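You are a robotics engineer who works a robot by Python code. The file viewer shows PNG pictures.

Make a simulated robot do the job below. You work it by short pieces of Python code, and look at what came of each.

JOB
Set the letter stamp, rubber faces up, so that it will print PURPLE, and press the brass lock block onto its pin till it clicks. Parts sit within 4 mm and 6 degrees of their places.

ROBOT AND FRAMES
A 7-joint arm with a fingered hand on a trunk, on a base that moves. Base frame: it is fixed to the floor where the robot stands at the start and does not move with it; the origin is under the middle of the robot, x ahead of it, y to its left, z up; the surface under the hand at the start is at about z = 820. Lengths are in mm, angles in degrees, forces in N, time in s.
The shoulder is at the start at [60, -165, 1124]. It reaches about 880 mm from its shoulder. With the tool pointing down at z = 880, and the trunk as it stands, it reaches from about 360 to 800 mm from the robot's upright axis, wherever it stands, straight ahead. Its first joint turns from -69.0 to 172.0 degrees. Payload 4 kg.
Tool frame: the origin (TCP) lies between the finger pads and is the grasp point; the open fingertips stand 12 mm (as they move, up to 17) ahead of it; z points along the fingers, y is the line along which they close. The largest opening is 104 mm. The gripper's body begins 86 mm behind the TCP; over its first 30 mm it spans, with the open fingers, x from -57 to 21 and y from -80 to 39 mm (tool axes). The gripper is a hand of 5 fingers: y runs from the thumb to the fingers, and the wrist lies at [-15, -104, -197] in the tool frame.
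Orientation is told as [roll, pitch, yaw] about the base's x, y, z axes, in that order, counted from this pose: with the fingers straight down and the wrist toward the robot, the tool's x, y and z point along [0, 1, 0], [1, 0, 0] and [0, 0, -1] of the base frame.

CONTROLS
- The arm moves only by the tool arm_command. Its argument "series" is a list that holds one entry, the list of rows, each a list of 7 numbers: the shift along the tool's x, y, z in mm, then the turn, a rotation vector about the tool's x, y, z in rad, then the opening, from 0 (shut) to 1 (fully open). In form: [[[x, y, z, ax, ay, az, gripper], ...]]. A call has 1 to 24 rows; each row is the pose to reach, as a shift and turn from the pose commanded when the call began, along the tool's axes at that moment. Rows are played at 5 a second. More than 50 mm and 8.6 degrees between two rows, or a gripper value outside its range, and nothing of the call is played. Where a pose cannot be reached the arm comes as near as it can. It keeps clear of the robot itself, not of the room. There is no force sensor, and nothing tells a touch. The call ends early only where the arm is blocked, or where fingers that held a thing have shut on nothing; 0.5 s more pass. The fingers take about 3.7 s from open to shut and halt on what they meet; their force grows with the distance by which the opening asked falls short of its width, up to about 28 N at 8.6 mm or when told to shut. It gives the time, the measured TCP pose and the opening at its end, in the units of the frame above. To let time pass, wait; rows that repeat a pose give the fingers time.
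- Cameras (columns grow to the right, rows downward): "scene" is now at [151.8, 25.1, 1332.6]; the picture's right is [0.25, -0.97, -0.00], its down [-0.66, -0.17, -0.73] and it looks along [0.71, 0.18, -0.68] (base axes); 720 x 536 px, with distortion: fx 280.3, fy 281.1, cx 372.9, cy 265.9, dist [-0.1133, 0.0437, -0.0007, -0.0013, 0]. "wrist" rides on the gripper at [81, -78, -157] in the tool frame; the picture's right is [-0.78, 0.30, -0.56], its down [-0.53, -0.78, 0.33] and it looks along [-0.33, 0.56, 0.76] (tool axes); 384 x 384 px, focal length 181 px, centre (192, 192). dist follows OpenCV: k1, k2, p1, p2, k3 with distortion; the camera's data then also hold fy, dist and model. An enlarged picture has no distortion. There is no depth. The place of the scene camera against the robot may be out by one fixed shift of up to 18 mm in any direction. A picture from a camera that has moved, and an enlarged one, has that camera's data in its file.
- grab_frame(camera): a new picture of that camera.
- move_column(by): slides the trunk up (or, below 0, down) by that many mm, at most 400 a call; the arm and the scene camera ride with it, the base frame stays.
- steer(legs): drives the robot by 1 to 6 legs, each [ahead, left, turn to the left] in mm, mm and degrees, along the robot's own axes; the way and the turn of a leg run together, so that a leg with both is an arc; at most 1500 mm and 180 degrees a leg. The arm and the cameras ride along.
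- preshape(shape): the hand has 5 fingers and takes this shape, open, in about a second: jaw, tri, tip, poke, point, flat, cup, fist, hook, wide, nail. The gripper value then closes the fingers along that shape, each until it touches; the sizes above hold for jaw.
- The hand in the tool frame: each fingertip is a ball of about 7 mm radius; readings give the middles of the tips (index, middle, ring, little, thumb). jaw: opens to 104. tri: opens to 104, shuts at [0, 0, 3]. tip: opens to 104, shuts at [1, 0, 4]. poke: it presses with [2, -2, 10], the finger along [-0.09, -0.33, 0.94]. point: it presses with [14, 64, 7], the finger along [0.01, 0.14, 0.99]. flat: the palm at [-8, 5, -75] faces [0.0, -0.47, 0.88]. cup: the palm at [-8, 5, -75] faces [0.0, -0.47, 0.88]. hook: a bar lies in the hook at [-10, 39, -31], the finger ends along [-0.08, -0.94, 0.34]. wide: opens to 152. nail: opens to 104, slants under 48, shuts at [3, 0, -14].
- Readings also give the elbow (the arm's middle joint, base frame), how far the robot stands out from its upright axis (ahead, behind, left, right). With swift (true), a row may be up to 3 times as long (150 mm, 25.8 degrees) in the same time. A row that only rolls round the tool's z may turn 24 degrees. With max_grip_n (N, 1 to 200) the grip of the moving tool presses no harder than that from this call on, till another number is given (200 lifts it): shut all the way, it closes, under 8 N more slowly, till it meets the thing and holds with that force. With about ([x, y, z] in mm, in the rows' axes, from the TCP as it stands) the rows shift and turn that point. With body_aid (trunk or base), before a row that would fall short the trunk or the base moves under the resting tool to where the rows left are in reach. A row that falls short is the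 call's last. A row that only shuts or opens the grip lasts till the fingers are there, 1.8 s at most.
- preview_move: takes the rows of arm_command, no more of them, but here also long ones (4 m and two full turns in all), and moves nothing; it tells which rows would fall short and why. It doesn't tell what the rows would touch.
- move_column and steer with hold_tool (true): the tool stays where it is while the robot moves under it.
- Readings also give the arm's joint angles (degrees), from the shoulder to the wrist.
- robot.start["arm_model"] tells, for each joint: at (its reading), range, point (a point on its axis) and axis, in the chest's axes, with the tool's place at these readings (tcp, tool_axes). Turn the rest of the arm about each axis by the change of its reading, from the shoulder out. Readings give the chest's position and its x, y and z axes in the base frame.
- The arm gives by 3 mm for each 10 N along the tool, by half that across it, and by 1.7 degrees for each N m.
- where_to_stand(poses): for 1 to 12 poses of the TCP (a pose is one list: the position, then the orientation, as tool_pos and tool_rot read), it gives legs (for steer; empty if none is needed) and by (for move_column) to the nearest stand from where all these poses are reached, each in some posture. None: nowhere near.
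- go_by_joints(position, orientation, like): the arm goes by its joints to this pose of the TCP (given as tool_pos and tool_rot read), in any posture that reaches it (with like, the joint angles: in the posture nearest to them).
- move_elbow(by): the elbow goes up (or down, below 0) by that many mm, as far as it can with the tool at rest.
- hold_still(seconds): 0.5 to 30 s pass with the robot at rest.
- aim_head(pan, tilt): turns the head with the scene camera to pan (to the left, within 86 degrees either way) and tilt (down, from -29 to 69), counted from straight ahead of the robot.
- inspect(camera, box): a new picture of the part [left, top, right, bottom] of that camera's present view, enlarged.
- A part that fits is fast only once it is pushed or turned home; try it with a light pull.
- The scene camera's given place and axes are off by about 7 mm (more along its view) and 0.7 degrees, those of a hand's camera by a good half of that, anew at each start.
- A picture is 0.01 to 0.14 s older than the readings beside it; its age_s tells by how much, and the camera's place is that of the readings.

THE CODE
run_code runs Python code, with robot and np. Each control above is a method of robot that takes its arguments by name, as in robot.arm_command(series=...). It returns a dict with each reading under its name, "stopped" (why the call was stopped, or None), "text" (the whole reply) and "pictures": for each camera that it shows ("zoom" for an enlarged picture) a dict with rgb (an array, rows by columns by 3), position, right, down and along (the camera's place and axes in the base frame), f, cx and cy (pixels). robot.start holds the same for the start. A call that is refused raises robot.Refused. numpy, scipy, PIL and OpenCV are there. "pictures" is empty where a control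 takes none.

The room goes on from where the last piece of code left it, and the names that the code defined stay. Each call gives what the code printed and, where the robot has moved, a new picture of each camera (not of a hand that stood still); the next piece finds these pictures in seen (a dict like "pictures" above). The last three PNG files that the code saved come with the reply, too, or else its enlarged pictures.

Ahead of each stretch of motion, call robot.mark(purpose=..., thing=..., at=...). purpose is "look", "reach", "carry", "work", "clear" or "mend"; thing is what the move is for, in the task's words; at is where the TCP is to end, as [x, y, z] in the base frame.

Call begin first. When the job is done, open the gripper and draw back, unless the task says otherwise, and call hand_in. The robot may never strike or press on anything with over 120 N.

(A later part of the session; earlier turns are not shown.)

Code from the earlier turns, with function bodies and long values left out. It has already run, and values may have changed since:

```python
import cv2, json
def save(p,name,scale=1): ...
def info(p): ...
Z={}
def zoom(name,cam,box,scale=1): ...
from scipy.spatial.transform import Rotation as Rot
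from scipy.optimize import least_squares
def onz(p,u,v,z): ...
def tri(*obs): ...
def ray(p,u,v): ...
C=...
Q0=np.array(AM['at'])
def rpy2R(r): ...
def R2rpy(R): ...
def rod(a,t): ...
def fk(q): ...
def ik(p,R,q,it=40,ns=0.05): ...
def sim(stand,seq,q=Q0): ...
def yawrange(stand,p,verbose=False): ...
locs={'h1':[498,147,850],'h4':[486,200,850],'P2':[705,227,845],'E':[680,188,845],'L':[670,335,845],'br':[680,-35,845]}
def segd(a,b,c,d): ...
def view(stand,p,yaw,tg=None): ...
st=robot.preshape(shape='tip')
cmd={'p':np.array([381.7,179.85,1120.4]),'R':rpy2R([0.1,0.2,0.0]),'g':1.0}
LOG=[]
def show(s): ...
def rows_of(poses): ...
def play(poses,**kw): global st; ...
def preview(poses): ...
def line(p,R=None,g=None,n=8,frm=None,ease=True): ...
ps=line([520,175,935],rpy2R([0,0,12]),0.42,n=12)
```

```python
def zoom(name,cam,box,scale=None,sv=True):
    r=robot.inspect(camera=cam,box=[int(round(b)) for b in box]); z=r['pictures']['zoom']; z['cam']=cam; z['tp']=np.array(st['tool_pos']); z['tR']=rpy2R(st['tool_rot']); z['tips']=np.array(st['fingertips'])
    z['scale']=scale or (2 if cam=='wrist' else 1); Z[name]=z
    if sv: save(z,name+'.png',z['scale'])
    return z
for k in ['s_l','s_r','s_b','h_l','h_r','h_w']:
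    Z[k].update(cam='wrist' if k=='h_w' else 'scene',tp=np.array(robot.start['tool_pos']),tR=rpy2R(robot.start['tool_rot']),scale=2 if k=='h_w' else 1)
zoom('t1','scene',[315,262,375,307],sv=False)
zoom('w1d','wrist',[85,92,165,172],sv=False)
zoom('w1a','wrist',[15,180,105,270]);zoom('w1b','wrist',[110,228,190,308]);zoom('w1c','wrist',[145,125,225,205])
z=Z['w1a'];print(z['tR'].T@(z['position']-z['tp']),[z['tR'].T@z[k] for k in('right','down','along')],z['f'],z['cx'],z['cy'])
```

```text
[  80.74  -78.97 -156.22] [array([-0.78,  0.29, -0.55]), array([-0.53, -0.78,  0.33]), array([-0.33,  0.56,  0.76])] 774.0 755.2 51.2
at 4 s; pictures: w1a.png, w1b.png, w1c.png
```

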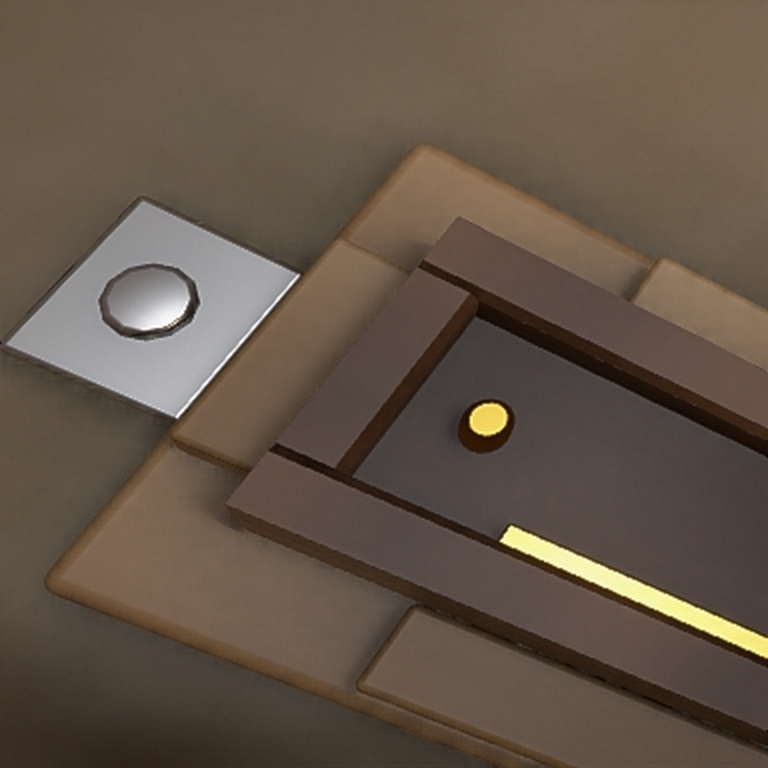

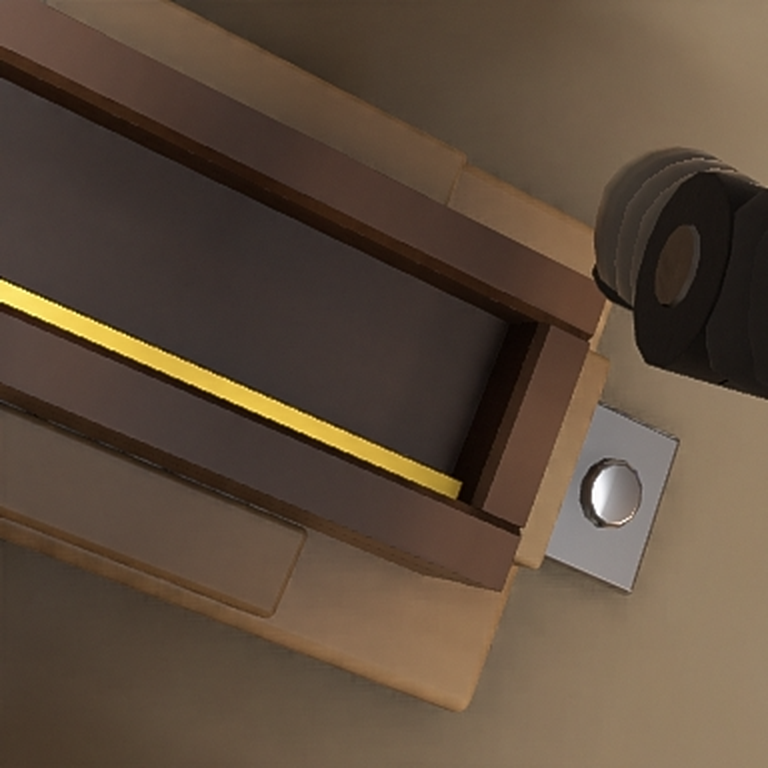

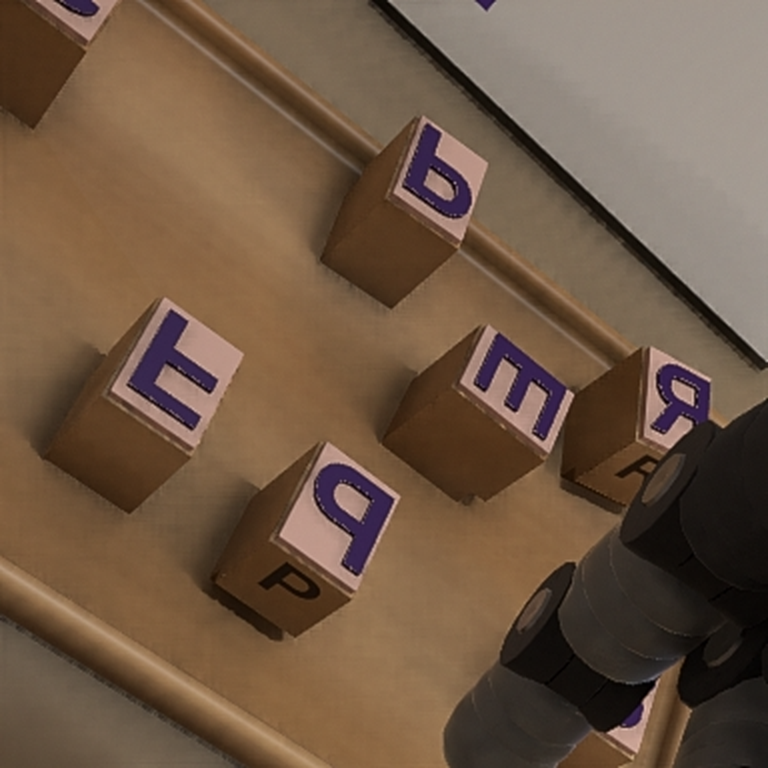

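```python
st=robot.steer(legs=[[119,-39,27]],hold_tool=True);print(st['text'])
st=robot.aim_head(pan=-4,tilt=55);show(st)
```

```text
t: 9.1
tool_pos: [518.2, 178.2, 935.9]
tool_rot: [0.1, -0.1, 12.1]
grip_width: 42.5
shape: tip
fingertips: [[0.0, 28.6, 3.6], [-9.1, -4.2, -47.2], [-24.2, -7.1, -54.8], [-37.1, -8.7, -62.5], [0.2, -30.7, 3.5]]
joint angles: [104.5, 29.1, -101.9, 130.0, -117.0, 94.5, -63.7]
elbow: [589.6, -121.4, 1194.4]
trunk travel left (down, up): [-618.0, 292.0]
robot x, y, heading: [123.7, -9.2, 27.3]
stands out: [490.0, 240.0, 240.0, 382.0]
chest position: [127.9, -10.1, 1123.3]
chest axes: [[0.888, 0.4598, -0.0024], [-0.4598, 0.888, 0.0016], [0.0028, -0.0003, 1.0]]
head pan, tilt: [14.6, 43.0]
t 10.3 pos [518.3, 178.1, 935.8] rot [0.1, -0.1, 12.1] grip 42.5 stopped None
   cmd [520. 175. 935.] [ 0.  0. 12.] tips [0.0, 28.6, 3.6] [0.2, -30.7, 3.5] q [104.5, 29.1, -101.9, 130.0, -117.0, 94.5, -63.7] elbow [589.6, -121.4, 1194.4] chest [127.9, -10.2, 1123.3]
at 10 s; pictures: scene, wrist
```

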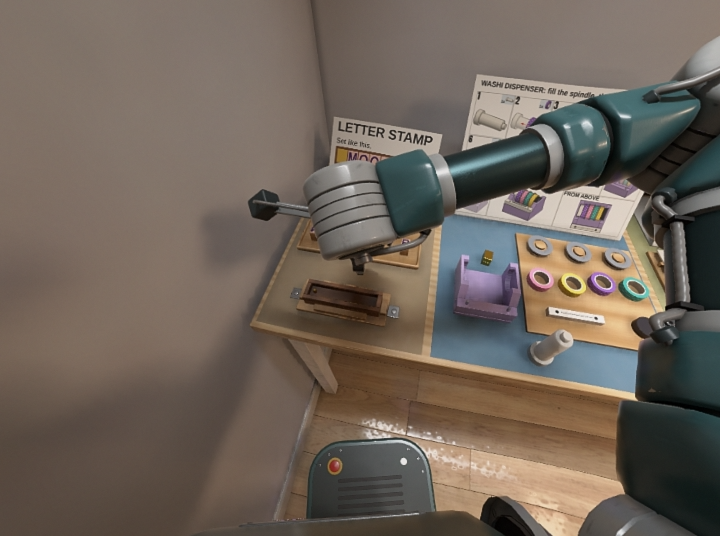

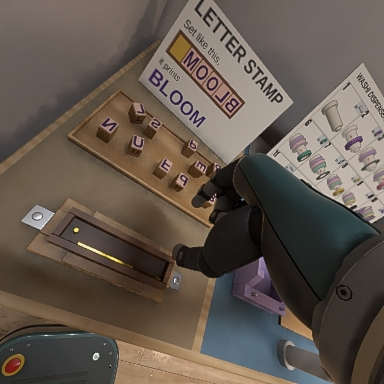

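```python
cmd['p']=np.array(st['tool_pos'])-[0.5,0,0.7]
def proj0(p,X):
    d=np.atleast_2d(X)-p['position'];zz=d@p['along']
    return np.c_[p['cx']+p['f']*(d@p['right'])/zz,p['cy']+p.get('fy',p['f'])*(d@p['down'])/zz],zz
def big(z): return cv2.resize(z['rgb'],None,fx=z['scale'],fy=z['scale'],interpolation=cv2.INTER_CUBIC)
def bright(im,g=0.6): return (255*(im/255.)**g).astype(np.uint8)
def tipov(z,name):
    im=bright(big(z));s=z['scale']
    for i in (0,1,2,3,4):
        uv,zz=proj0(z,z['tp']+z['tR']@z['tips'][i]);c=tuple(int(round(x)) for x in uv[0]*s)
        cv2.circle(im,c,int(7*z['f']/zz[0]*s),(0,255,0),1);cv2.circle(im,c,1,(255,0,0),-1);print(name,i,uv*s,7*z['f']/zz[0]*s)
    save(im,name+'.png')
tipov(Z['f_w'],'a');tipov(zoom('f2','wrist',[155,185,245,275],sv=False),'b');tipov(Z['f_s'],'c')
```

```text
Traceback (most recent call last):
  File "code14", line 14, in <module>
    tipov(Z['f_w'],'a');tipov(zoom('f2','wrist',[155,185,245,275],sv=False),'b');tipov(Z['f_s'],'c')
    ~~~~~^^^^^^^^^^^^^^
  File "code14", line 9, in tipov
    im=bright(big(z));s=z['scale']
              ~~~^^^
  File "code14", line 6, in big
    def big(z): return cv2.resize(z['rgb'],None,fx=z['scale'],fy=z['scale'],interpolation=cv2.INTER_CUBIC)
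                                                   ~^^^^^^^^^
KeyError: 'scale'
at 10 s; pictures: none, as the robot has not moved
```

```python
tp1=np.array([[-0.4, 57.4, 3.2], [-8.5, -4.0, -41.9], [-24.8, -8.2, -50.9], [-35.9, -8.7, -56.2], [-0.1, -58.3, 1.9]])
for k in ('f_w','f_s'): Z[k].update(cam='wrist' if k=='f_w' else 'scene',tp=np.array([381.6,180,1120.3]),tR=rpy2R([0.1,0.2,0]),tips=tp1,scale=2 if k=='f_w' else 1)
tipov(Z['f_w'],'a');tipov(zoom('f2','wrist',[155,185,245,275],sv=False),'b');tipov(Z['f_s'],'c')
```

```text
a 0 [[351.17 216.73]] 27.372019392573346
a 1 [[447.41 407.88]] 38.85104431954618
a 2 [[544.48 462.75]] 39.800855985516954
a 3 [[610.65 489.58]] 39.95862392069477
a 4 [[187.07 697.37]] 38.78743509723013
b 0 [[353.58 171.96]] 52.245023821991964
b 1 [[623.99 346.86]] 70.60403842633491
b 2 [[783.27 431.66]] 71.72284831447958
b 3 [[934.89 496.3 ]] 72.91833151843194
b 4 [[202.42 600.44]] 62.17705573492555
c 0 [[410.52 208.08]] 19.32187828475817
c 1 [[331.35 197.93]] 24.150829108335145
c 2 [[372.16 187.11]] 25.154322326607737
c 3 [[405.86 177.24]] 25.68348810379278
c 4 [[247.12 428.39]] 24.733317247040105
at 10 s; pictures: a.png, b.png, c.png
```

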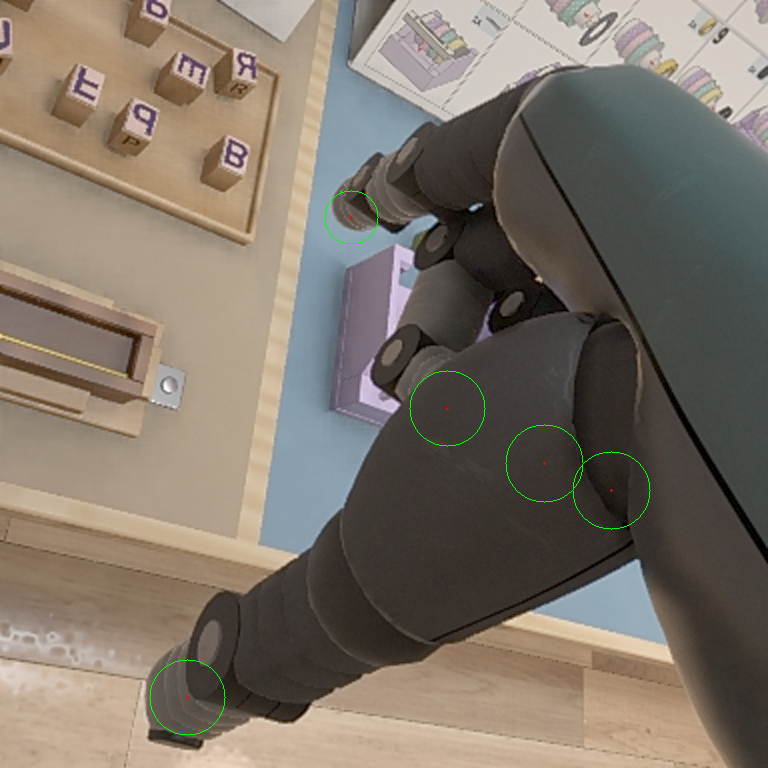

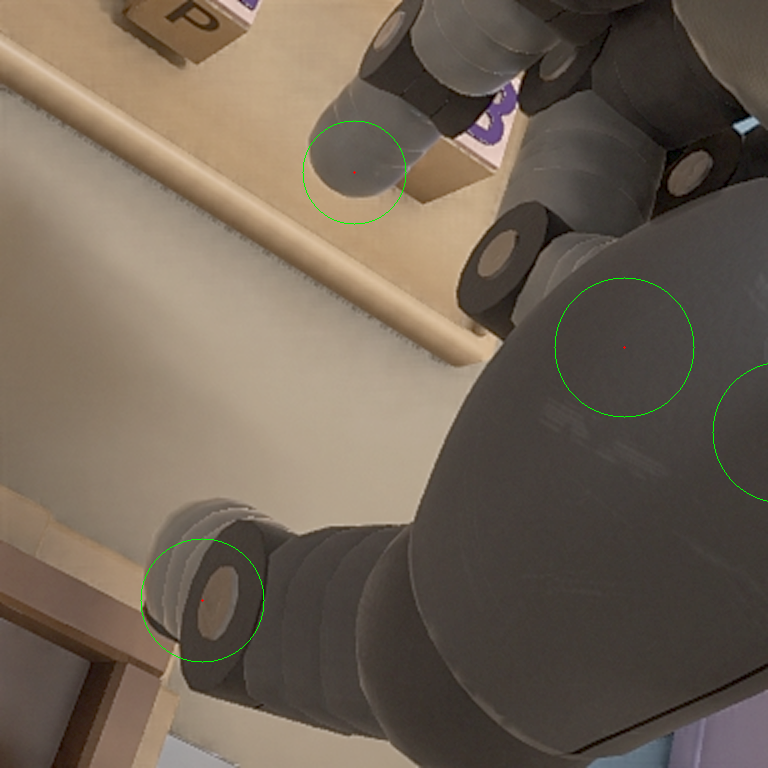

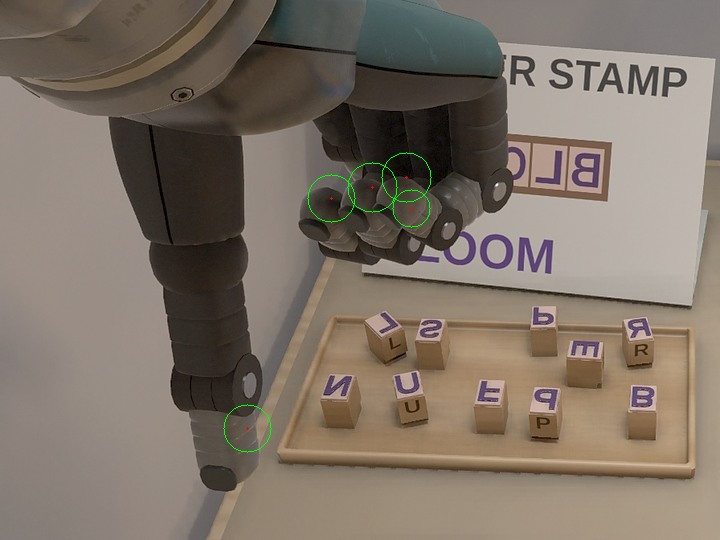

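```python
zoom('s2h','scene',[285,258,405,348]);zoom('w2a','wrist',[15,180,105,270]);zoom('w2b','wrist',[110,228,190,308]);zoom('s2b','scene',[445,235,535,302],sv=False);zoom('w2c','wrist',[145,125,225,205],sv=False);
```

```text
at 10 s; pictures: s2h.png, w2a.png, w2b.png
```

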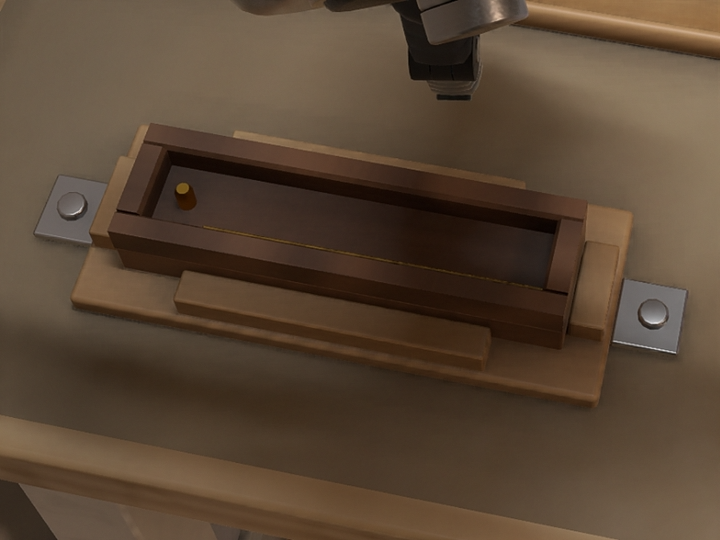

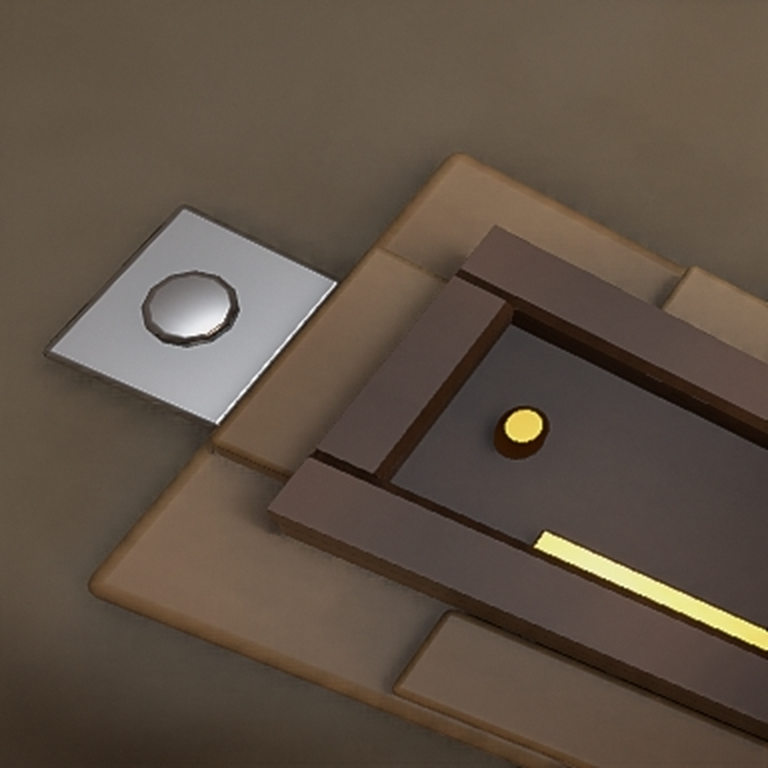

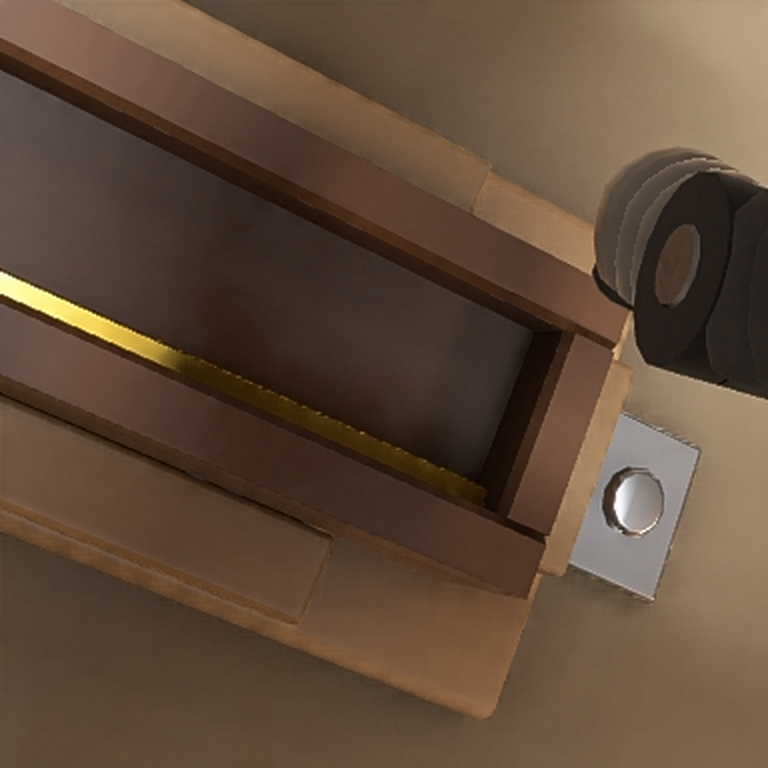

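```python
OBS={'h_w':{'pin':(215,329),'FL':(176,237),'NL':(112,384),'FR':(661,408),'NR':(636,537),'bL':(28,301),'bR':(684,514),'P1a':(621,4),'P1b':(666,25),'P1c':(648,70),'P1d':(602,51)},
'w1a':{'pin':(488,418),'FL':(459,217),'NL':(226,503),'bL':(148,299)},'w1b':{'FR':(606,302),'NR':(501,589),'bR':(616,494)},
'w1c':{'P1a':(327,444),'P1b':(401,496),'P1c':(357,590),'P1d':(278,535),'P2a':(425,118),'P2b':(488,165),'P2c':(459,239),'P2d':(391,191),'Ea':(488,327),'Eb':(573,392),'Ec':(549,453),'Ed':(462,381)},
'w2a':{'pin':(523,425),'FL':(495,225),'NL':(267,508),'bL':(189,306)},'w2b':{'FR':(629,313),'NR':(527,598),'bR':(639,503)},
'h_l':{'pin':(301,239),'FL':(229,137),'NL':(173,325),'bL':(89,312)},'h_r':{'FR':(469,148),'NR':(453,342),'bR':(608,340)},
's2h':{'pin':(182,188),'FL':(150,124),'NL':(108,231),'FR':(587,200),'NR':(564,316),'bL':(70,203),'bR':(654,312)},
's_r':{k+s:c for k in('P1','P2','E') for s,c in zip('abcd',C[k][1])}}
TIPO=[('f_w',0,(357,205),1.0),('f2',0,(356,150),0.7),('f2',4,(213,572),1.5),('f_w',4,(190,690),1.5),('f_s',4,(226,458),1.5),('f_s',1,(321,211),1.5),('f_s',2,(363,201),1.5),('f_s',3,(399,198),1.5)]
def camR(z):
    U,_,Vt=np.linalg.svd(np.array([z['right'],z['down'],z['along']]).T);return U@Vt
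CAL={'wrist':np.zeros(6),'scene':np.zeros(6)}
def campose(z,cal=None,extra=None):
    c=(cal or CAL)[z['cam']];R=camR(z);p=z['position']+R@c[:3];R=R@Rot.from_rotvec(np.radians(c[3:])).as_matrix()
    if extra is None: extra=EX.get(vkey(z))
    if extra is not None: p=p+extra[:3];R=Rot.from_rotvec(np.radians(extra[3:])).as_matrix()@R
    return p,R
EX={}
def vkey(z): return (z['cam'],)+tuple(np.round(z['position'],1))
def pr(z,X,pose=None):
    p,R=pose or campose(z);d=(np.atleast_2d(X)-p)@R
    return np.c_[z['cx']+z['f']*d[:,0]/d[:,2],z['cy']+z['f']*d[:,1]/d[:,2]]*z['scale']
def ry(z,u,v):
    p,R=campose(z);d=R@[(u/z['scale']-z['cx'])/z['f'],(v/z['scale']-z['cy'])/z['f'],1];return p,d/np.linalg.norm(d)
def oz(z,u,v,h):
    o,d=ry(z,u,v);return o+d*(h-o[2])/d[2]
def BA(verbose=True):
    global PTS,EX
    names=sorted({k for o in OBS.values() for k in o});views=sorted({vkey(Z[n]) for n in OBS})
    X0=[next(oz(Z[n],*o[k],845) for n,o in OBS.items() if k in o) for k in names]
    def un(x): return {'wrist':x[:6],'scene':x[6:12]},dict(zip(views,x[12:12+6*len(views)].reshape(-1,6))),dict(zip(names,x[12+6*len(views):].reshape(-1,3)))
    def res(x,det=False):
        cal,ex,P=un(x);r=[x[:3]/3,x[3:6]/0.35,x[6:9]/10,x[9:12]/0.6]
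        for v in views: r.append(ex[v]/(np.array([.3,.3,.3,.1,.1,.1])*(1 if v[0]=='wrist' else [6,6,6,1.5,1.5,1.5])))
        for n,o in OBS.items():
            z=Z[n];e=pr(z,[P[k] for k in o],campose(z,cal,ex[vkey(z)]))-np.array(list(o.values()));r.append(e.ravel()/1.5)
            if det: print(n,np.abs(e).max().round(1),ex[vkey(z)])
        for n,i,uv,s in TIPO:
            z=Z[n];X=z['tp']+z['tR']@z['tips'][i];e=(pr(z,X,campose(z,cal,np.zeros(6)))[0]-uv)/(z['f']*z['scale'])*((X-z['position'])@z['along']);r.append(e/s)
            if det: print(n,i,e)
        r.append(np.array([P[k][2]-P['FL'][2] for k in('FR','NL','NR')]+[P['bL'][2]-P['bR'][2]])/0.15)
        r.append(np.array([P[k][2]-P['P1a'][2] for k in names if k[-1] in 'abcd' and k[0] in 'PEULRSFBN'])/0.15)
        return np.concatenate(r)
    s=least_squares(res,np.r_[CAL['wrist'],CAL['scene'],np.zeros(6*len(views)),np.ravel(X0)],loss='soft_l1',f_scale=2,max_nfev=30)
    cal,EX,PTS=un(s.x);CAL.update(cal);sd=np.sqrt(np.diag(np.linalg.inv(s.jac.T@s.jac)))
    print('cost',s.cost,CAL,'sd',sd[:12])
    if verbose:
        res(s.x,True)
        for k in names: print(k,PTS[k],un(sd)[2][k])
BA()
```

```text
cost 136.10012280328215 {'wrist': array([ 0.71,  0.56,  1.83, -0.09, -0.14, -0.26]), 'scene': array([-0.81, -2.28,  4.24,  0.75,  0.49, -0.16])} sd [0.86 1.03 1.77 0.2  0.19 0.27 1.9  1.73 2.58 0.26 0.28 0.28]
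h_w 8.3 [-0.17  0.11  0.11  0.07  0.06 -0.08]
w1a 1.3 [ 0.69 -0.06  0.03 -0.07 -0.24  0.2 ]
w1b 2.0 [ 0.69 -0.06  0.03 -0.07 -0.24  0.2 ]
w1c 3.1 [ 0.69 -0.06  0.03 -0.07 -0.24  0.2 ]
w2a 0.6 [ 0.24  0.06  0.16  0.   -0.14  0.03]
w2b 3.2 [ 0.24  0.06  0.16  0.   -0.14  0.03]
h_l 9.1 [ 0.15  1.98 -0.01  0.08  0.06 -0.09]
h_r 7.8 [ 0.15  1.98 -0.01  0.08  0.06 -0.09]
s2h 5.0 [ 1.25  0.52 -0.4   0.   -0.09  0.15]
s_r 4.5 [ 0.15  1.98 -0.01  0.08  0.06 -0.09]
f_w 0 [-1.51  2.05]
f2 0 [-0.57  2.18]
f2 4 [-1.9   2.88]
f_w 4 [-1.45  1.27]
f_s 4 [ 2.17 -2.2 ]
f_s 1 [0.08 1.49]
f_s 2 [-0.06  1.28]
f_s 3 [-0.52 -0.58]
Ea [693.86 201.08 845.75] [2.45 1.37 2.42]
Eb [699.01 178.55 845.75] [2.49 1.42 2.42]
Ec [680.82 175.03 845.75] [2.36 1.37 2.41]
Ed [676.78 198.29 845.74] [2.34 1.33 2.42]
FL [482.52 280.18 850.98] [1.4  1.07 2.04]
FR [512.49 136.29 851.03] [1.43 1.18 2.05]
NL [442.08 271.35 850.99] [1.33 1.09 2.05]
NR [473.83 128.03 850.88] [1.35 1.22 2.05]
P1a [640.49 210.44 845.74] [2.08 1.21 2.41]
P1b [644.17 193.5  845.78] [2.1  1.24 2.41]
P1c [621.41 189.28 845.74] [2.01 1.19 2.41]
P1d [617.77 206.57 845.75] [1.94 1.16 2.41]
P2a [723.8  239.47 845.73] [2.67 1.44 2.42]
P2b [728.77 222.97 845.71] [2.7  1.46 2.42]
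P2c [705.9  216.74 845.68] [2.54 1.4  2.42]
P2d [700.82 233.49 845.68] [2.51 1.37 2.42]
bL [456.78 301.84 822.1 ] [1.45 1.23 2.32]
bR [500.2  105.6  822.03] [1.52 1.37 2.32]
pin [466.05 258.54 849.67] [1.35 1.04 2.14]
at 10 s; pictures: none, as the robot has not moved
```

```python
for n,o in OBS.items():
    print(n,Z[n]['f'],Z[n]['cx'],Z[n]['cy'],{k:(pr(Z[n],PTS[k])[0]-o[k]).round(1).tolist() for k in o})
print(Z['w1a']['right'].tolist(),Z['s2h']['position'])
```

```text
h_w 774.0 456.5 136.5 {'pin': [-3.1, -0.2], 'FL': [-4.0, -0.9], 'NL': [2.9, -8.3], 'FR': [0.2, 6.7], 'NR': [-2.7, -0.6], 'bL': [-5.7, 1.8], 'bR': [2.5, 2.5], 'P1a': [-0.2, -4.8], 'P1b': [0.1, -4.0], 'P1c': [2.3, 4.4], 'P1d': [1.0, 1.3]}
w1a 774.0 755.2 51.2 {'pin': [1.1, 0.2], 'FL': [1.3, -0.5], 'NL': [-0.0, -0.5], 'bL': [0.8, 0.8]}
w1b 870.7 393.6 -172.8 {'FR': [-0.0, -0.8], 'NR': [-0.2, 2.0], 'bR': [0.6, 1.7]}
w1c 870.7 225.6 321.6 {'P1a': [-0.9, -1.0], 'P1b': [-1.3, -0.3], 'P1c': [-0.3, -3.1], 'P1d': [0.1, -3.0], 'P2a': [-0.7, 0.1], 'P2b': [0.5, 0.2], 'P2c': [1.8, 1.2], 'P2d': [1.6, 1.2], 'Ea': [-0.4, -1.1], 'Eb': [-0.6, -1.2], 'Ec': [-1.4, -0.1], 'Ed': [-2.4, 0.8]}
w2a 774.0 755.2 51.2 {'pin': [0.6, -0.2], 'FL': [0.6, -0.1], 'NL': [-0.6, -0.2], 'bL': [-0.4, 0.3]}
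w2b 870.7 393.6 -172.8 {'FR': [1.2, -3.2], 'NR': [-0.9, 0.3], 'bR': [0.2, 0.6]}
h_l 3257.3 1125.9 -396.9 {'pin': [-1.0, 0.3], 'FL': [-0.3, 3.6], 'NL': [-0.0, 3.1], 'bL': [-0.4, 9.1]}
h_r 3301.0 573.4 -425.0 {'FR': [-0.9, 1.8], 'NR': [1.1, -7.8], 'bR': [6.4, -5.8]}
s2h 1653.3 528.3 46.9 {'pin': [0.3, 0.7], 'FL': [0.1, 0.6], 'NL': [-0.4, 1.4], 'FR': [1.2, 4.1], 'NR': [1.5, -2.1], 'bL': [0.3, 5.0], 'bR': [3.8, -0.1]}
s_r 3352.5 514.7 274.6 {'P1a': [3.2, 4.5], 'P1b': [2.3, 1.6], 'P1c': [0.0, 1.0], 'P1d': [0.4, 2.1], 'P2a': [0.6, -0.7], 'P2b': [-0.5, -0.4], 'P2c': [-2.6, -1.2], 'P2d': [-2.5, -1.2], 'Ea': [1.1, 0.8], 'Eb': [1.3, 0.8], 'Ec': [1.2, -0.7], 'Ed': [1.4, -2.5]}
[0.4474, -0.6989, 0.558] [ 252.2   47.5 1312. ]
at 10 s; pictures: none, as the robot has not moved
```

```python
def dot(im,uv,col,r=2): cv2.circle(im,(int(round(uv[0]*8)),int(round(uv[1]*8))),r*8,col,-1,cv2.LINE_AA,3)
for n,f in (('h_w','a'),('h_l','b'),('h_r','c')):
    im=bright(big(Z[n]))
    for k,uv in OBS[n].items(): dot(im,uv,(0,255,0));dot(im,pr(Z[n],PTS[k])[0],(255,0,0))
    save(im,f+'.png')
```

```text
at 10 s; pictures: a.png, b.png, c.png
```

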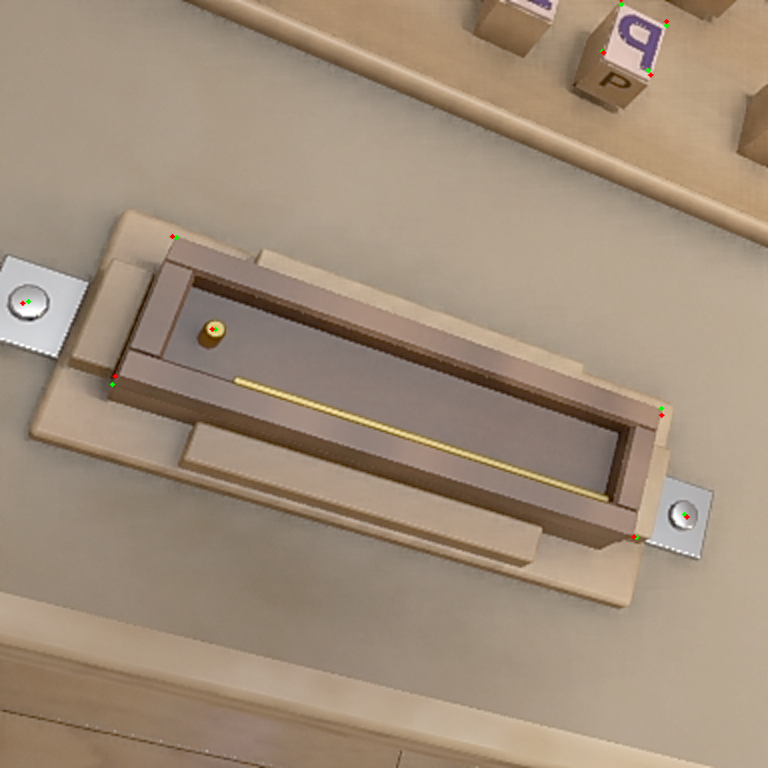

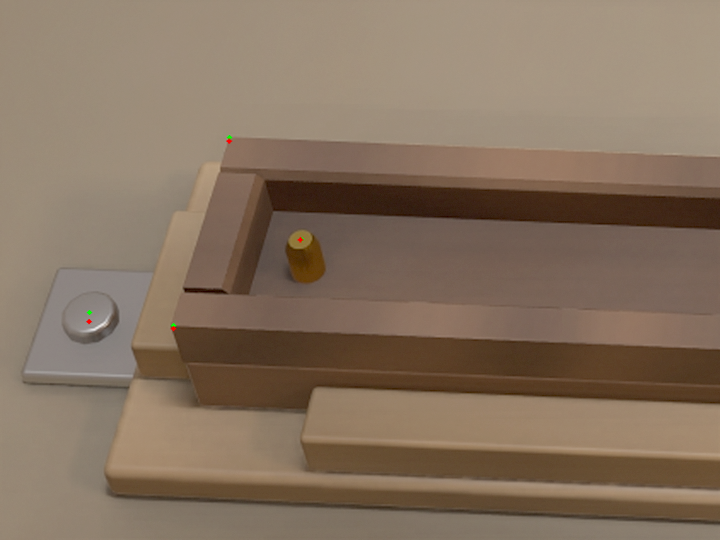

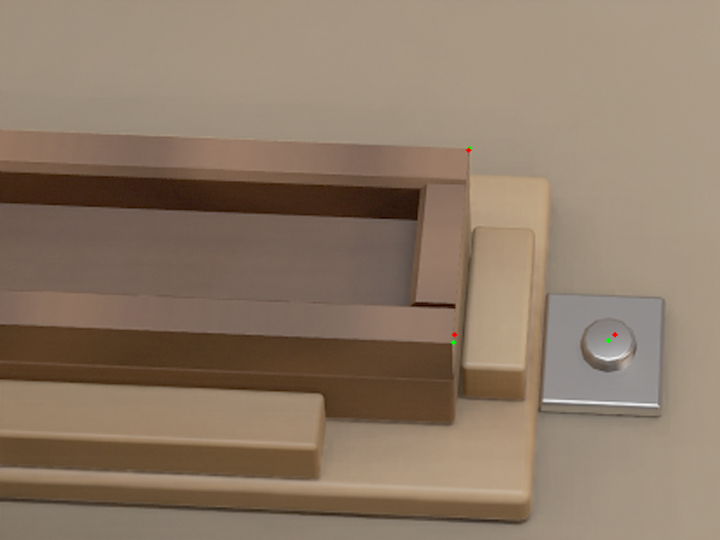

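```python
import scipy.optimize as so
def least_squares(f,x0,**k):
    s=so.least_squares(f,x0,method='lm');print('nfev',s.nfev,s.status);return s
for k in('NL','P1a','P1b','P1c','P1d'): OBS['h_w'].pop(k)
BA()
for n,o in OBS.items():
    print(n,{k:(pr(Z[n],PTS[k])[0]-o[k]).round(1).tolist() for k in o})
```

```text
nfev 5 2
cost 48.80043713499395 {'wrist': array([ 0.74,  1.21,  1.57, -0.49, -0.43, -0.21]), 'scene': array([-0.01, -6.04, 11.71,  0.18,  0.01, -0.27])} sd [0.75 0.8  1.54 0.18 0.17 0.24 1.69 1.42 2.29 0.22 0.25 0.24]
h_w 4.8 [-0.01  0.02 -0.01  0.03  0.01 -0.07]
w1a 0.5 [ 0.18 -0.08 -0.06 -0.05 -0.03  0.08]
w1b 2.6 [ 0.18 -0.08 -0.06 -0.05 -0.03  0.08]
w1c 1.9 [ 0.18 -0.08 -0.06 -0.05 -0.03  0.08]
w2a 0.7 [-0.16  0.03  0.05  0.02  0.08  0.  ]
w2b 3.2 [-0.16  0.03  0.05  0.02  0.08  0.  ]
h_l 1.1 [-0.19  1.06 -0.4   0.   -0.01  0.04]
h_r 4.7 [-0.19  1.06 -0.4   0.   -0.01  0.04]
s2h 3.3 [-0.11 -0.31  0.75  0.02  0.01 -0.01]
s_r 2.7 [-0.19  1.06 -0.4   0.   -0.01  0.04]
f_w 0 [-0.4  -0.14]
f2 0 [0.48 0.08]
f2 4 [-0.92  0.79]
f_w 4 [-0.47 -0.91]
f_s 4 [ 1.39 -1.01]
f_s 1 [-0.2   1.03]
f_s 2 [-0.18  0.87]
f_s 3 [-0.46 -1.  ]
Ea [677.98 201.21 853.65] [2.07 1.06 2.02]
Eb [682.94 179.55 853.64] [2.12 1.11 2.02]
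Ec [665.72 176.14 853.61] [2.02 1.07 2.02]
Ed [661.77 198.49 853.62] [1.97 1.02 2.02]
FL [477.71 279.07 854.6 ] [1.16 0.83 1.76]
FR [506.68 137.86 854.76] [1.19 0.96 1.76]
NL [438.15 270.5  854.58] [1.11 0.87 1.76]
NR [468.74 129.55 854.48] [1.11 1.   1.76]
P1a [627.61 210.46 853.62] [1.76 0.93 2.02]
P1b [631.02 194.03 853.63] [1.79 0.96 2.02]
P1c [608.98 189.62 853.59] [1.67 0.93 2.02]
P1d [605.57 206.38 853.61] [1.65 0.89 2.02]
P2a [706.21 238.07 853.66] [2.24 1.12 2.03]
P2b [710.96 222.24 853.63] [2.28 1.14 2.03]
P2c [689.37 216.24 853.58] [2.14 1.08 2.03]
P2d [684.5  232.33 853.59] [2.1  1.06 2.03]
bL [452.39 300.39 827.19] [1.2  0.94 1.89]
bR [493.79 108.48 827.16] [1.25 1.1  1.89]
pin [461.7  257.99 852.31] [1.12 0.82 1.83]
h_w {'pin': [-0.3, -0.8], 'FL': [-0.1, -1.1], 'FR': [0.5, 4.8], 'NR': [-1.8, -2.7], 'bL': [0.2, 0.1], 'bR': [1.4, 0.0]}
w1a {'pin': [0.2, 0.2], 'FL': [-0.5, 0.1], 'NL': [0.4, 0.1], 'bL': [0.3, -0.1]}
w1b {'FR': [0.4, -2.6], 'NR': [0.6, 1.4], 'bR': [-0.9, 0.2]}
w1c {'P1a': [-0.9, -1.5], 'P1b': [-0.6, 0.1], 'P1c': [1.1, 0.5], 'P1d': [0.6, 0.1], 'P2a': [-1.8, -0.6], 'P2b': [0.0, -0.5], 'P2c': [1.6, 1.2], 'P2d': [0.8, 1.2], 'Ea': [-0.1, -0.9], 'Eb': [0.7, -1.1], 'Ec': [0.1, 0.4], 'Ed': [-1.9, 1.6]}
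w2a {'pin': [0.0, 0.2], 'FL': [-0.3, 0.7], 'NL': [0.1, 0.4], 'bL': [0.0, -0.7]}
w2b {'FR': [1.7, -3.2], 'NR': [-0.5, 1.6], 'bR': [-1.4, 1.0]}
h_l {'pin': [-0.3, 0.1], 'FL': [1.1, -0.2], 'NL': [-0.6, -0.4], 'bL': [-0.2, 0.9]}
h_r {'FR': [-1.0, 4.7], 'NR': [-0.1, -2.4], 'bR': [0.9, -2.0]}
s2h {'pin': [0.2, 0.0], 'FL': [-0.2, -1.5], 'NL': [-0.9, -0.4], 'FR': [0.2, 3.3], 'NR': [0.5, -1.5], 'bL': [-0.0, 1.1], 'bR': [0.3, -1.0]}
s_r {'P1a': [1.7, 1.5], 'P1b': [0.5, -0.3], 'P1c': [-1.3, -0.2], 'P1d': [-0.6, 0.1], 'P2a': [2.0, -0.0], 'P2b': [0.3, 0.6], 'P2c': [-2.2, -0.8], 'P2d': [-1.5, -1.2], 'Ea': [0.7, 1.1], 'Eb': [0.1, 1.6], 'Ec': [-0.3, -0.5], 'Ed': [0.7, -2.7]}
at 10 s; pictures: none, as the robot has not moved
```

```python
OBS['w1b'].pop('FR');OBS['w2b'].pop('FR');OBS['h_w'].pop('FR')
OBS['h_l'].update(fFL=(273,210),iFL=(219,171),iNL=(183,293));OBS['w1a'].update(fFL=(477,316),iFL=(422,260),iNL=(269,450),ribL=(509,524));OBS['w2a'].update(fFL=(511,322),iFL=(459,268),iNL=(310,456),ribL=(543,531))
OBS['h_r'].update(fFR=(417,219),eF=(427,184),eN=(415,302));OBS['w1b'].update(fFR=(509,322),eF=(551,324),eN=(481,509),ribR=(462,481));OBS['w2b'].update(fFR=(533,331),eF=(575,334),eN=(506,517),ribR=(486,488))
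OBS['s2h'].update(ribL=(204,227),ribR=(542,288))
OBS['s_r'].update(P2f1=(222,231),P2f2=(302,229),P2w1=(216,143),P2w2=(302,141));OBS['w1c'].update(P2f1=(321,259),P2f2=(392,308),P2w1=(386,196),P2w2=(459,247))
BA(False)
def hframe():
    global HY,HA,HN,H0
    d=PTS['FL']-PTS['FR']+PTS['NL']-PTS['NR'];HY=np.degrees(np.arctan2(d[1],d[0]))-90
    HA=np.array([np.cos(np.radians(HY)),np.sin(np.radians(HY)),0]);HN=np.array([-HA[1],HA[0],0]);H0=PTS['pin']*[1,1,0]
def toH(X): X=np.array(X)-H0;return np.stack([X@HA,X@HN,X[...,2]],-1)
def frH(a,n,z): return H0+a*HA+n*HN+[0,0,z]
hframe();print(HY,H0)
for k in PTS: print(k,PTS[k],toH(PTS[k]),max(np.abs(pr(Z[n],PTS[k])[0]-o[k]).max() for n,o in OBS.items() if k in o).round(1))
```

```text
nfev 5 2
cost 29.75640715898484 {'wrist': array([ 0.25,  1.75,  1.84, -0.35, -0.29, -0.27]), 'scene': array([-0.13, -5.96, 10.7 ,  0.24,  0.1 , -0.5 ])} sd [0.75 0.8  1.54 0.18 0.17 0.24 1.7  1.4  2.38 0.22 0.25 0.24]
12.365933748319563 [462.19 257.62   0.  ]
Ea [679.1  200.96 853.42] [ 199.74 -101.81  853.42] 1.5
Eb [684.17 179.25 853.41] [ 200.04 -124.09  853.41] 2.1
Ec [666.87 175.81 853.39] [ 182.41 -123.74  853.39] 0.4
Ed [662.82 198.21 853.4 ] [ 183.25 -101.    853.4 ] 2.2
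FL [478.33 278.86 853.37] [ 20.31  17.28 853.37] 1.0
FR [509.37 137.64 853.37] [  20.39 -127.3   853.37] 0.9
NL [438.62 270.19 853.38] [-20.34  17.33 853.38] 0.9
NR [469.53 128.85 853.35] [ -20.41 -127.36  853.35] 2.0
P1a [628.46 210.16 853.4 ] [152.24 -81.97 853.4 ] 1.9
P1b [631.94 193.7  853.4 ] [152.12 -98.79 853.4 ] 0.2
P1c [609.82 189.26 853.36] [129.56 -98.39 853.36] 1.7
P1d [606.34 206.05 853.38] [129.76 -81.25 853.38] 1.1
P2a [707.36 237.93 853.44] [235.26 -71.74 853.44] 2.1
P2b [712.2  222.07 853.41] [236.59 -88.26 853.41] 0.8
P2c [690.51 216.03 853.35] [214.11 -89.53 853.35] 2.1
P2d [685.56 232.15 853.36] [212.73 -72.72 853.36] 1.5
P2f1 [685.78 232.62 825.63] [213.05 -72.31 825.63] 1.7
P2f2 [689.73 215.1  826.78] [213.15 -90.26 826.78] 1.1
P2w1 [685.14 232.41 851.8 ] [212.37 -72.37 851.8 ] 0.5
P2w2 [692.27 215.08 850.19] [215.62 -90.83 850.19] 0.2
bL [452.88 299.99 826.39] [ -0.02  43.38 826.39] 0.8
bR [494.7  107.77 826.38] [  -0.34 -153.34  826.38] 1.6
eF [499.84 142.48 853.44] [  12.11 -120.53  853.44] 0.5
eN [475.6  137.34 853.39] [ -12.66 -120.37  853.39] 0.3
fFL [472.38 269.38 842.74] [ 12.47   9.3  842.74] 0.7
fFR [499.32 144.3  843.41] [  12.   -118.65  843.41] 0.9
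iFL [471.79 277.75 852.28] [ 13.69  17.61 852.28] 1.3
iNL [445.31 271.65 853.2 ] [-13.49  17.31 853.2 ] 0.7
pin [462.19 257.62 851.55] [  0.     0.   851.55] 0.8
ribL [454.73 246.45 846.49] [ -9.68  -9.32 846.49] 0.6
ribR [477.99 139.64 847.97] [  -9.84 -118.62  847.97] 0.7
at 10 s; pictures: none, as the robot has not moved
```

```python
def bez(ctrl,R=None,g=None,n=10,rfrac=(0,1),gfrac=(0,1),frm=None):
    from math import comb
    p0,R0,g0=frm if frm else (cmd['p'],cmd['R'],cmd['g'])
    P=np.array([p0]+[np.array(c,float) for c in ctrl]);m=len(P)-1;g=g0 if g is None else g
    if R is None: R=R0
    rv=Rot.from_matrix(R@R0.T).as_rotvec();out=[]
    for i in range(1,n+1):
        s=i/n;a=0.5*s+0.5*(3*s*s-2*s**3)
        p=sum(comb(m,k)*a**k*(1-a)**(m-k)*P[k] for k in range(m+1))
        b=np.clip((s-rfrac[0])/(rfrac[1]-rfrac[0]),0,1);b=0.6*b+0.4*(3*b*b-2*b**3);c=np.clip((s-gfrac[0])/(gfrac[1]-gfrac[0]),0,1)
        out.append((p,Rot.from_rotvec(rv*b).as_matrix()@R0,g0+(g-g0)*c))
    return out
def zat(name,cam,X,w=64,sv=True):
    f=robot.grab_frame(camera=cam)['pictures'][cam];f=dict(f,cam=cam,scale=1)
    p,R=campose(f);d=(np.array(X)-p)@R
    if cam=='scene':
        uv=cv2.projectPoints(d[None],np.zeros(3),np.zeros(3),np.array([[f['f'],0,f['cx']],[0,f['fy'],f['cy']],[0,0,1]]),f['dist'])[0].ravel();h=w*0.75;W,H=720,536
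    else: uv=pr(f,X)[0];h=w;W=H=384
    u=np.clip(uv[0],w/2,W-w/2);v=np.clip(uv[1],h/2,H-h/2)
    return zoom(name,cam,[u-w/2,v-h/2,u+w/2,v+h/2],sv=sv)
robot.mark(purpose='reach',thing='letter P',at=[620,200,850])
play(bez([[590,194,925],[619.5,200,876]],rpy2R([0,0,11.4]),0.36,n=8))
zat('g1','wrist',[619,200,856],70);zat('g1b','wrist',[690,200,853],64);zat('g1c','wrist',[640,310,845],80);
```

```text
t 12.2 pos [620.5, 200.3, 876.8] rot [0.2, -0.2, 11.8] grip 37.9 stopped None
   cmd [619.5 200.  876. ] [ 0.   0.  11.4] tips [0.8, 26.0, 3.8] [-0.1, -27.7, 2.8] q [97.6, 31.8, -107.5, 113.1, -126.8, 81.5, -76.3] elbow [591.9, -136.6, 1159.8] chest [128.7, -9.0, 1121.7]
at 12 s; pictures: scene, wrist, g1.png, g1b.png, g1c.png
```

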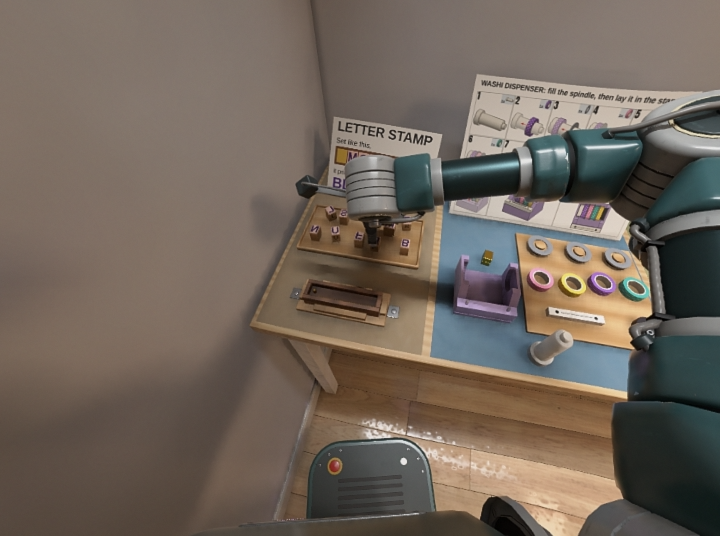

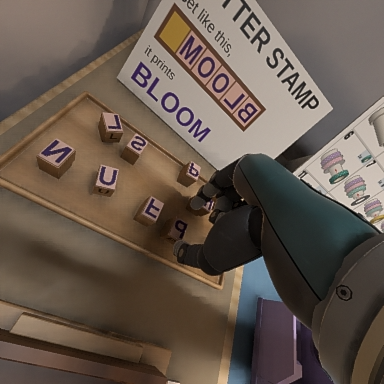

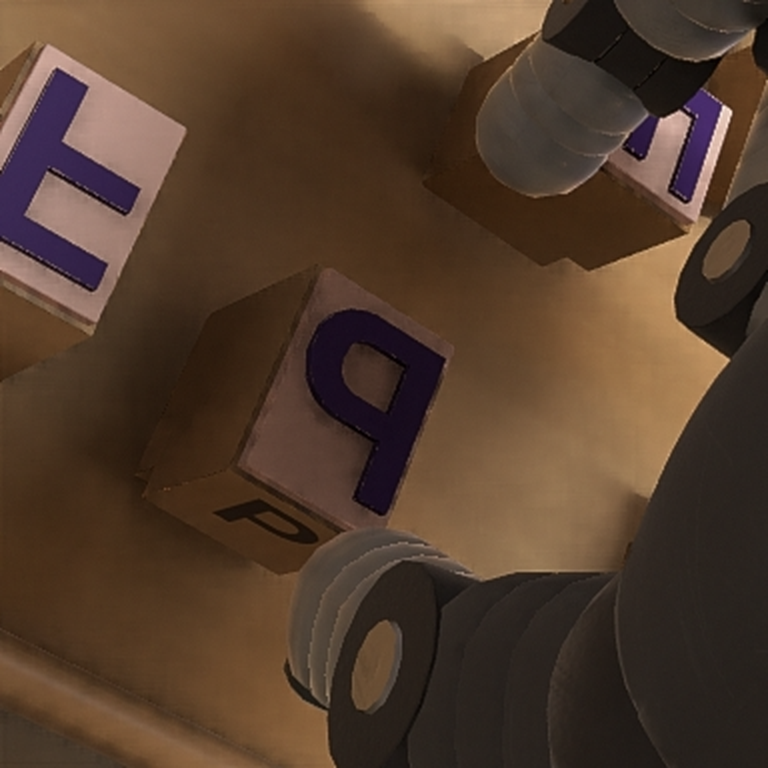

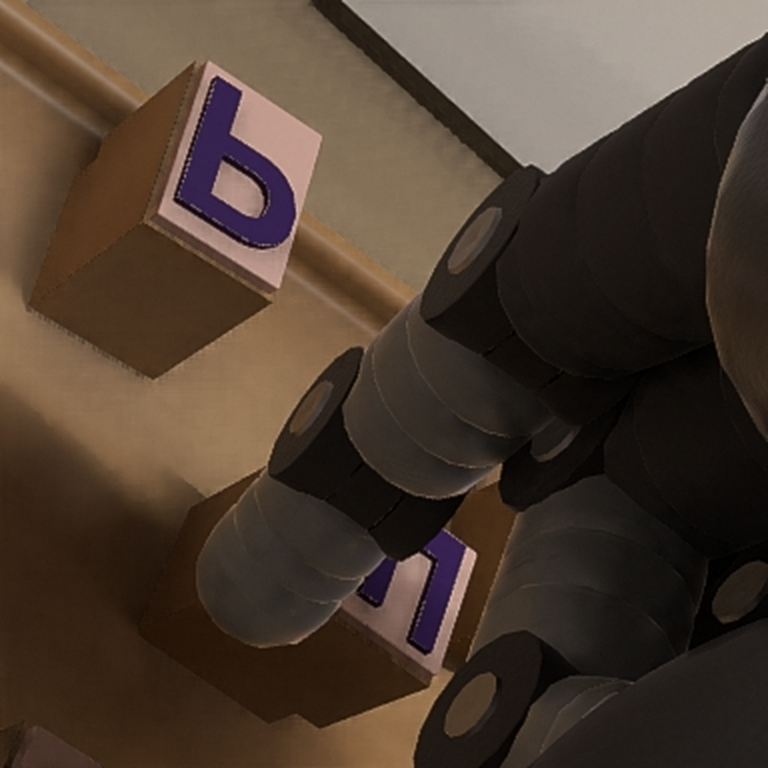

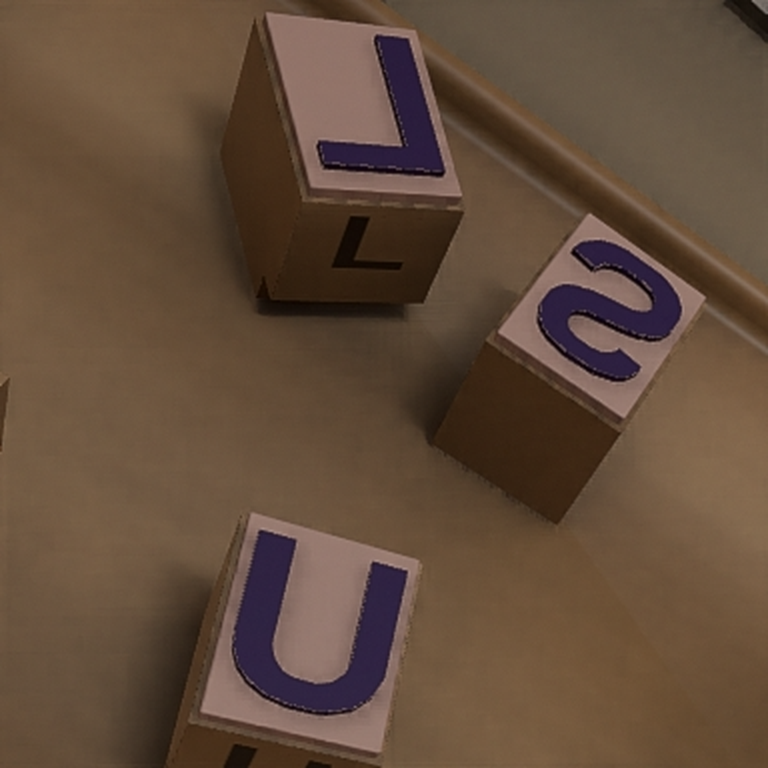

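```python
OBS['g1']={'P1a':(330,268),'P1b':(454,346),'P1d':(244,462),'Ec':(697,221),'Eb':(733,109)}
OBS['g1b']={'P2a':(208,61),'P2b':(323,136),'P2c':(276,289),'P2d':(158,211),'P2f1':(27,305),'P2f2':(154,380),'P2w1':(145,218),'P2w2':(274,302),'Ec':(439,673),'Eb':(478,553)}
OBS['g1c']={'La':(266,13),'Lb':(415,29),'Lc':(461,196),'Ld':(309,187),'Sa':(590,212),'Sb':(706,297),'Sc':(624,418),'Sd':(498,331),'Ua':(252,513),'Ub':(419,560),'Uc':(381,752),'Ud':(200,712)}
OBS['s_l']={k+s:c for k in('L','U','S') for s,c in zip('abcd',C[k][1])}
TIPO+=[('g1',0,(538,135),0.7),('g1b',0,(263,581),0.7)]
BA(False);hframe();print(HY,H0)
def letter(k):
    P=np.array([PTS[k+s] for s in 'abcd']); d1=(P[0]-P[3]+P[1]-P[2])/2; d2=(P[0]-P[1]+P[3]-P[2])/2
    print(k,P.mean(0),np.linalg.norm(d1).round(1),np.linalg.norm(d2).round(1),np.degrees(np.arctan2(d1[1],d1[0])).round(1),(np.degrees(np.arctan2(d2[1],d2[0]))-90).round(1));return P.mean(0)
for k in('P1','P2','E','L','U','S'): letter(k)
for k in('P2f1','P2f2','P2w1','P2w2','pin','FL','fFL','fFR'): print(k,PTS[k],toH(PTS[k]))
print(EX)
zat('sg1','scene',[619,200,853],60);
```

```text
nfev 5 2
cost 53.29364041573061 {'wrist': array([ 1.36,  0.39,  0.93, -0.43, -0.45, -0.36]), 'scene': array([ 1.17, -6.97, 11.43,  0.1 , -0.17, -0.5 ])} sd [0.59 0.64 1.48 0.15 0.13 0.21 1.46 1.24 2.08 0.19 0.2  0.21]
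12.40800496221054 [461.75 258.25   0.  ]
P1 [617.91 200.89 855.18] 22.4 16.9 11.1 11.6
P2 [697.06 228.12 855.2 ] 22.6 16.6 15.7 16.4
E [671.48 189.66 855.23] 16.5 22.5 10.2 11.3
L [660.44 333.84 855.21] 22.7 16.7 54.6 55.4
U [607.83 292.29 855.21] 22.6 16.6 31.9 32.4
S [663.25 299.53 855.2 ] 22.8 16.7 12.3 12.2
P2f1 [683.2  233.64 827.99] [210.99 -71.62 827.99]
P2f2 [687.58 216.2  828.94] [211.52 -89.59 828.94]
P2w1 [683.23 233.37 853.79] [210.95 -71.89 853.79]
P2w2 [688.71 215.93 853.2 ] [212.56 -90.1  853.2 ]
pin [461.75 258.25 853.29] [  0.     0.   853.29]
FL [477.82 279.46 855.16] [ 20.25  17.26 855.16]
fFL [471.86 270.   844.52] [ 12.4    9.31 844.52]
fFR [498.85 145.22 845.23] [  11.94 -118.36  845.23]
{('scene', np.float64(151.8), np.float64(25.1), np.float64(1332.6)): array([ 0.79,  1.1 ,  0.16,  0.03, -0.01,  0.04]), ('scene', np.float64(252.2), np.float64(47.5), np.float64(1312.0)): array([ 0.14, -0.29,  1.5 ,  0.02, -0.04,  0.  ]), ('wrist', np.float64(304.8), np.float64(259.5), np.float64(1276.5)): array([-0.01,  0.05, -0.04,  0.03,  0.02, -0.  ]), ('wrist', np.float64(426.2), np.float64(240.7), np.float64(1092.4)): array([-0.27,  0.07, -0.01,  0.05,  0.13, -0.05]), ('wrist', np.float64(426.8), np.float64(238.6), np.float64(1092.3)): array([ 0.09, -0.06, -0.17, -0.02,  0.02,  0.05]), ('wrist', np.float64(527.0), np.float64(263.4), np.float64(1032.4)): array([ 0.17, -0.07,  0.17, -0.06, -0.09,  0.02])}
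at 12 s; pictures: sg1.png
```

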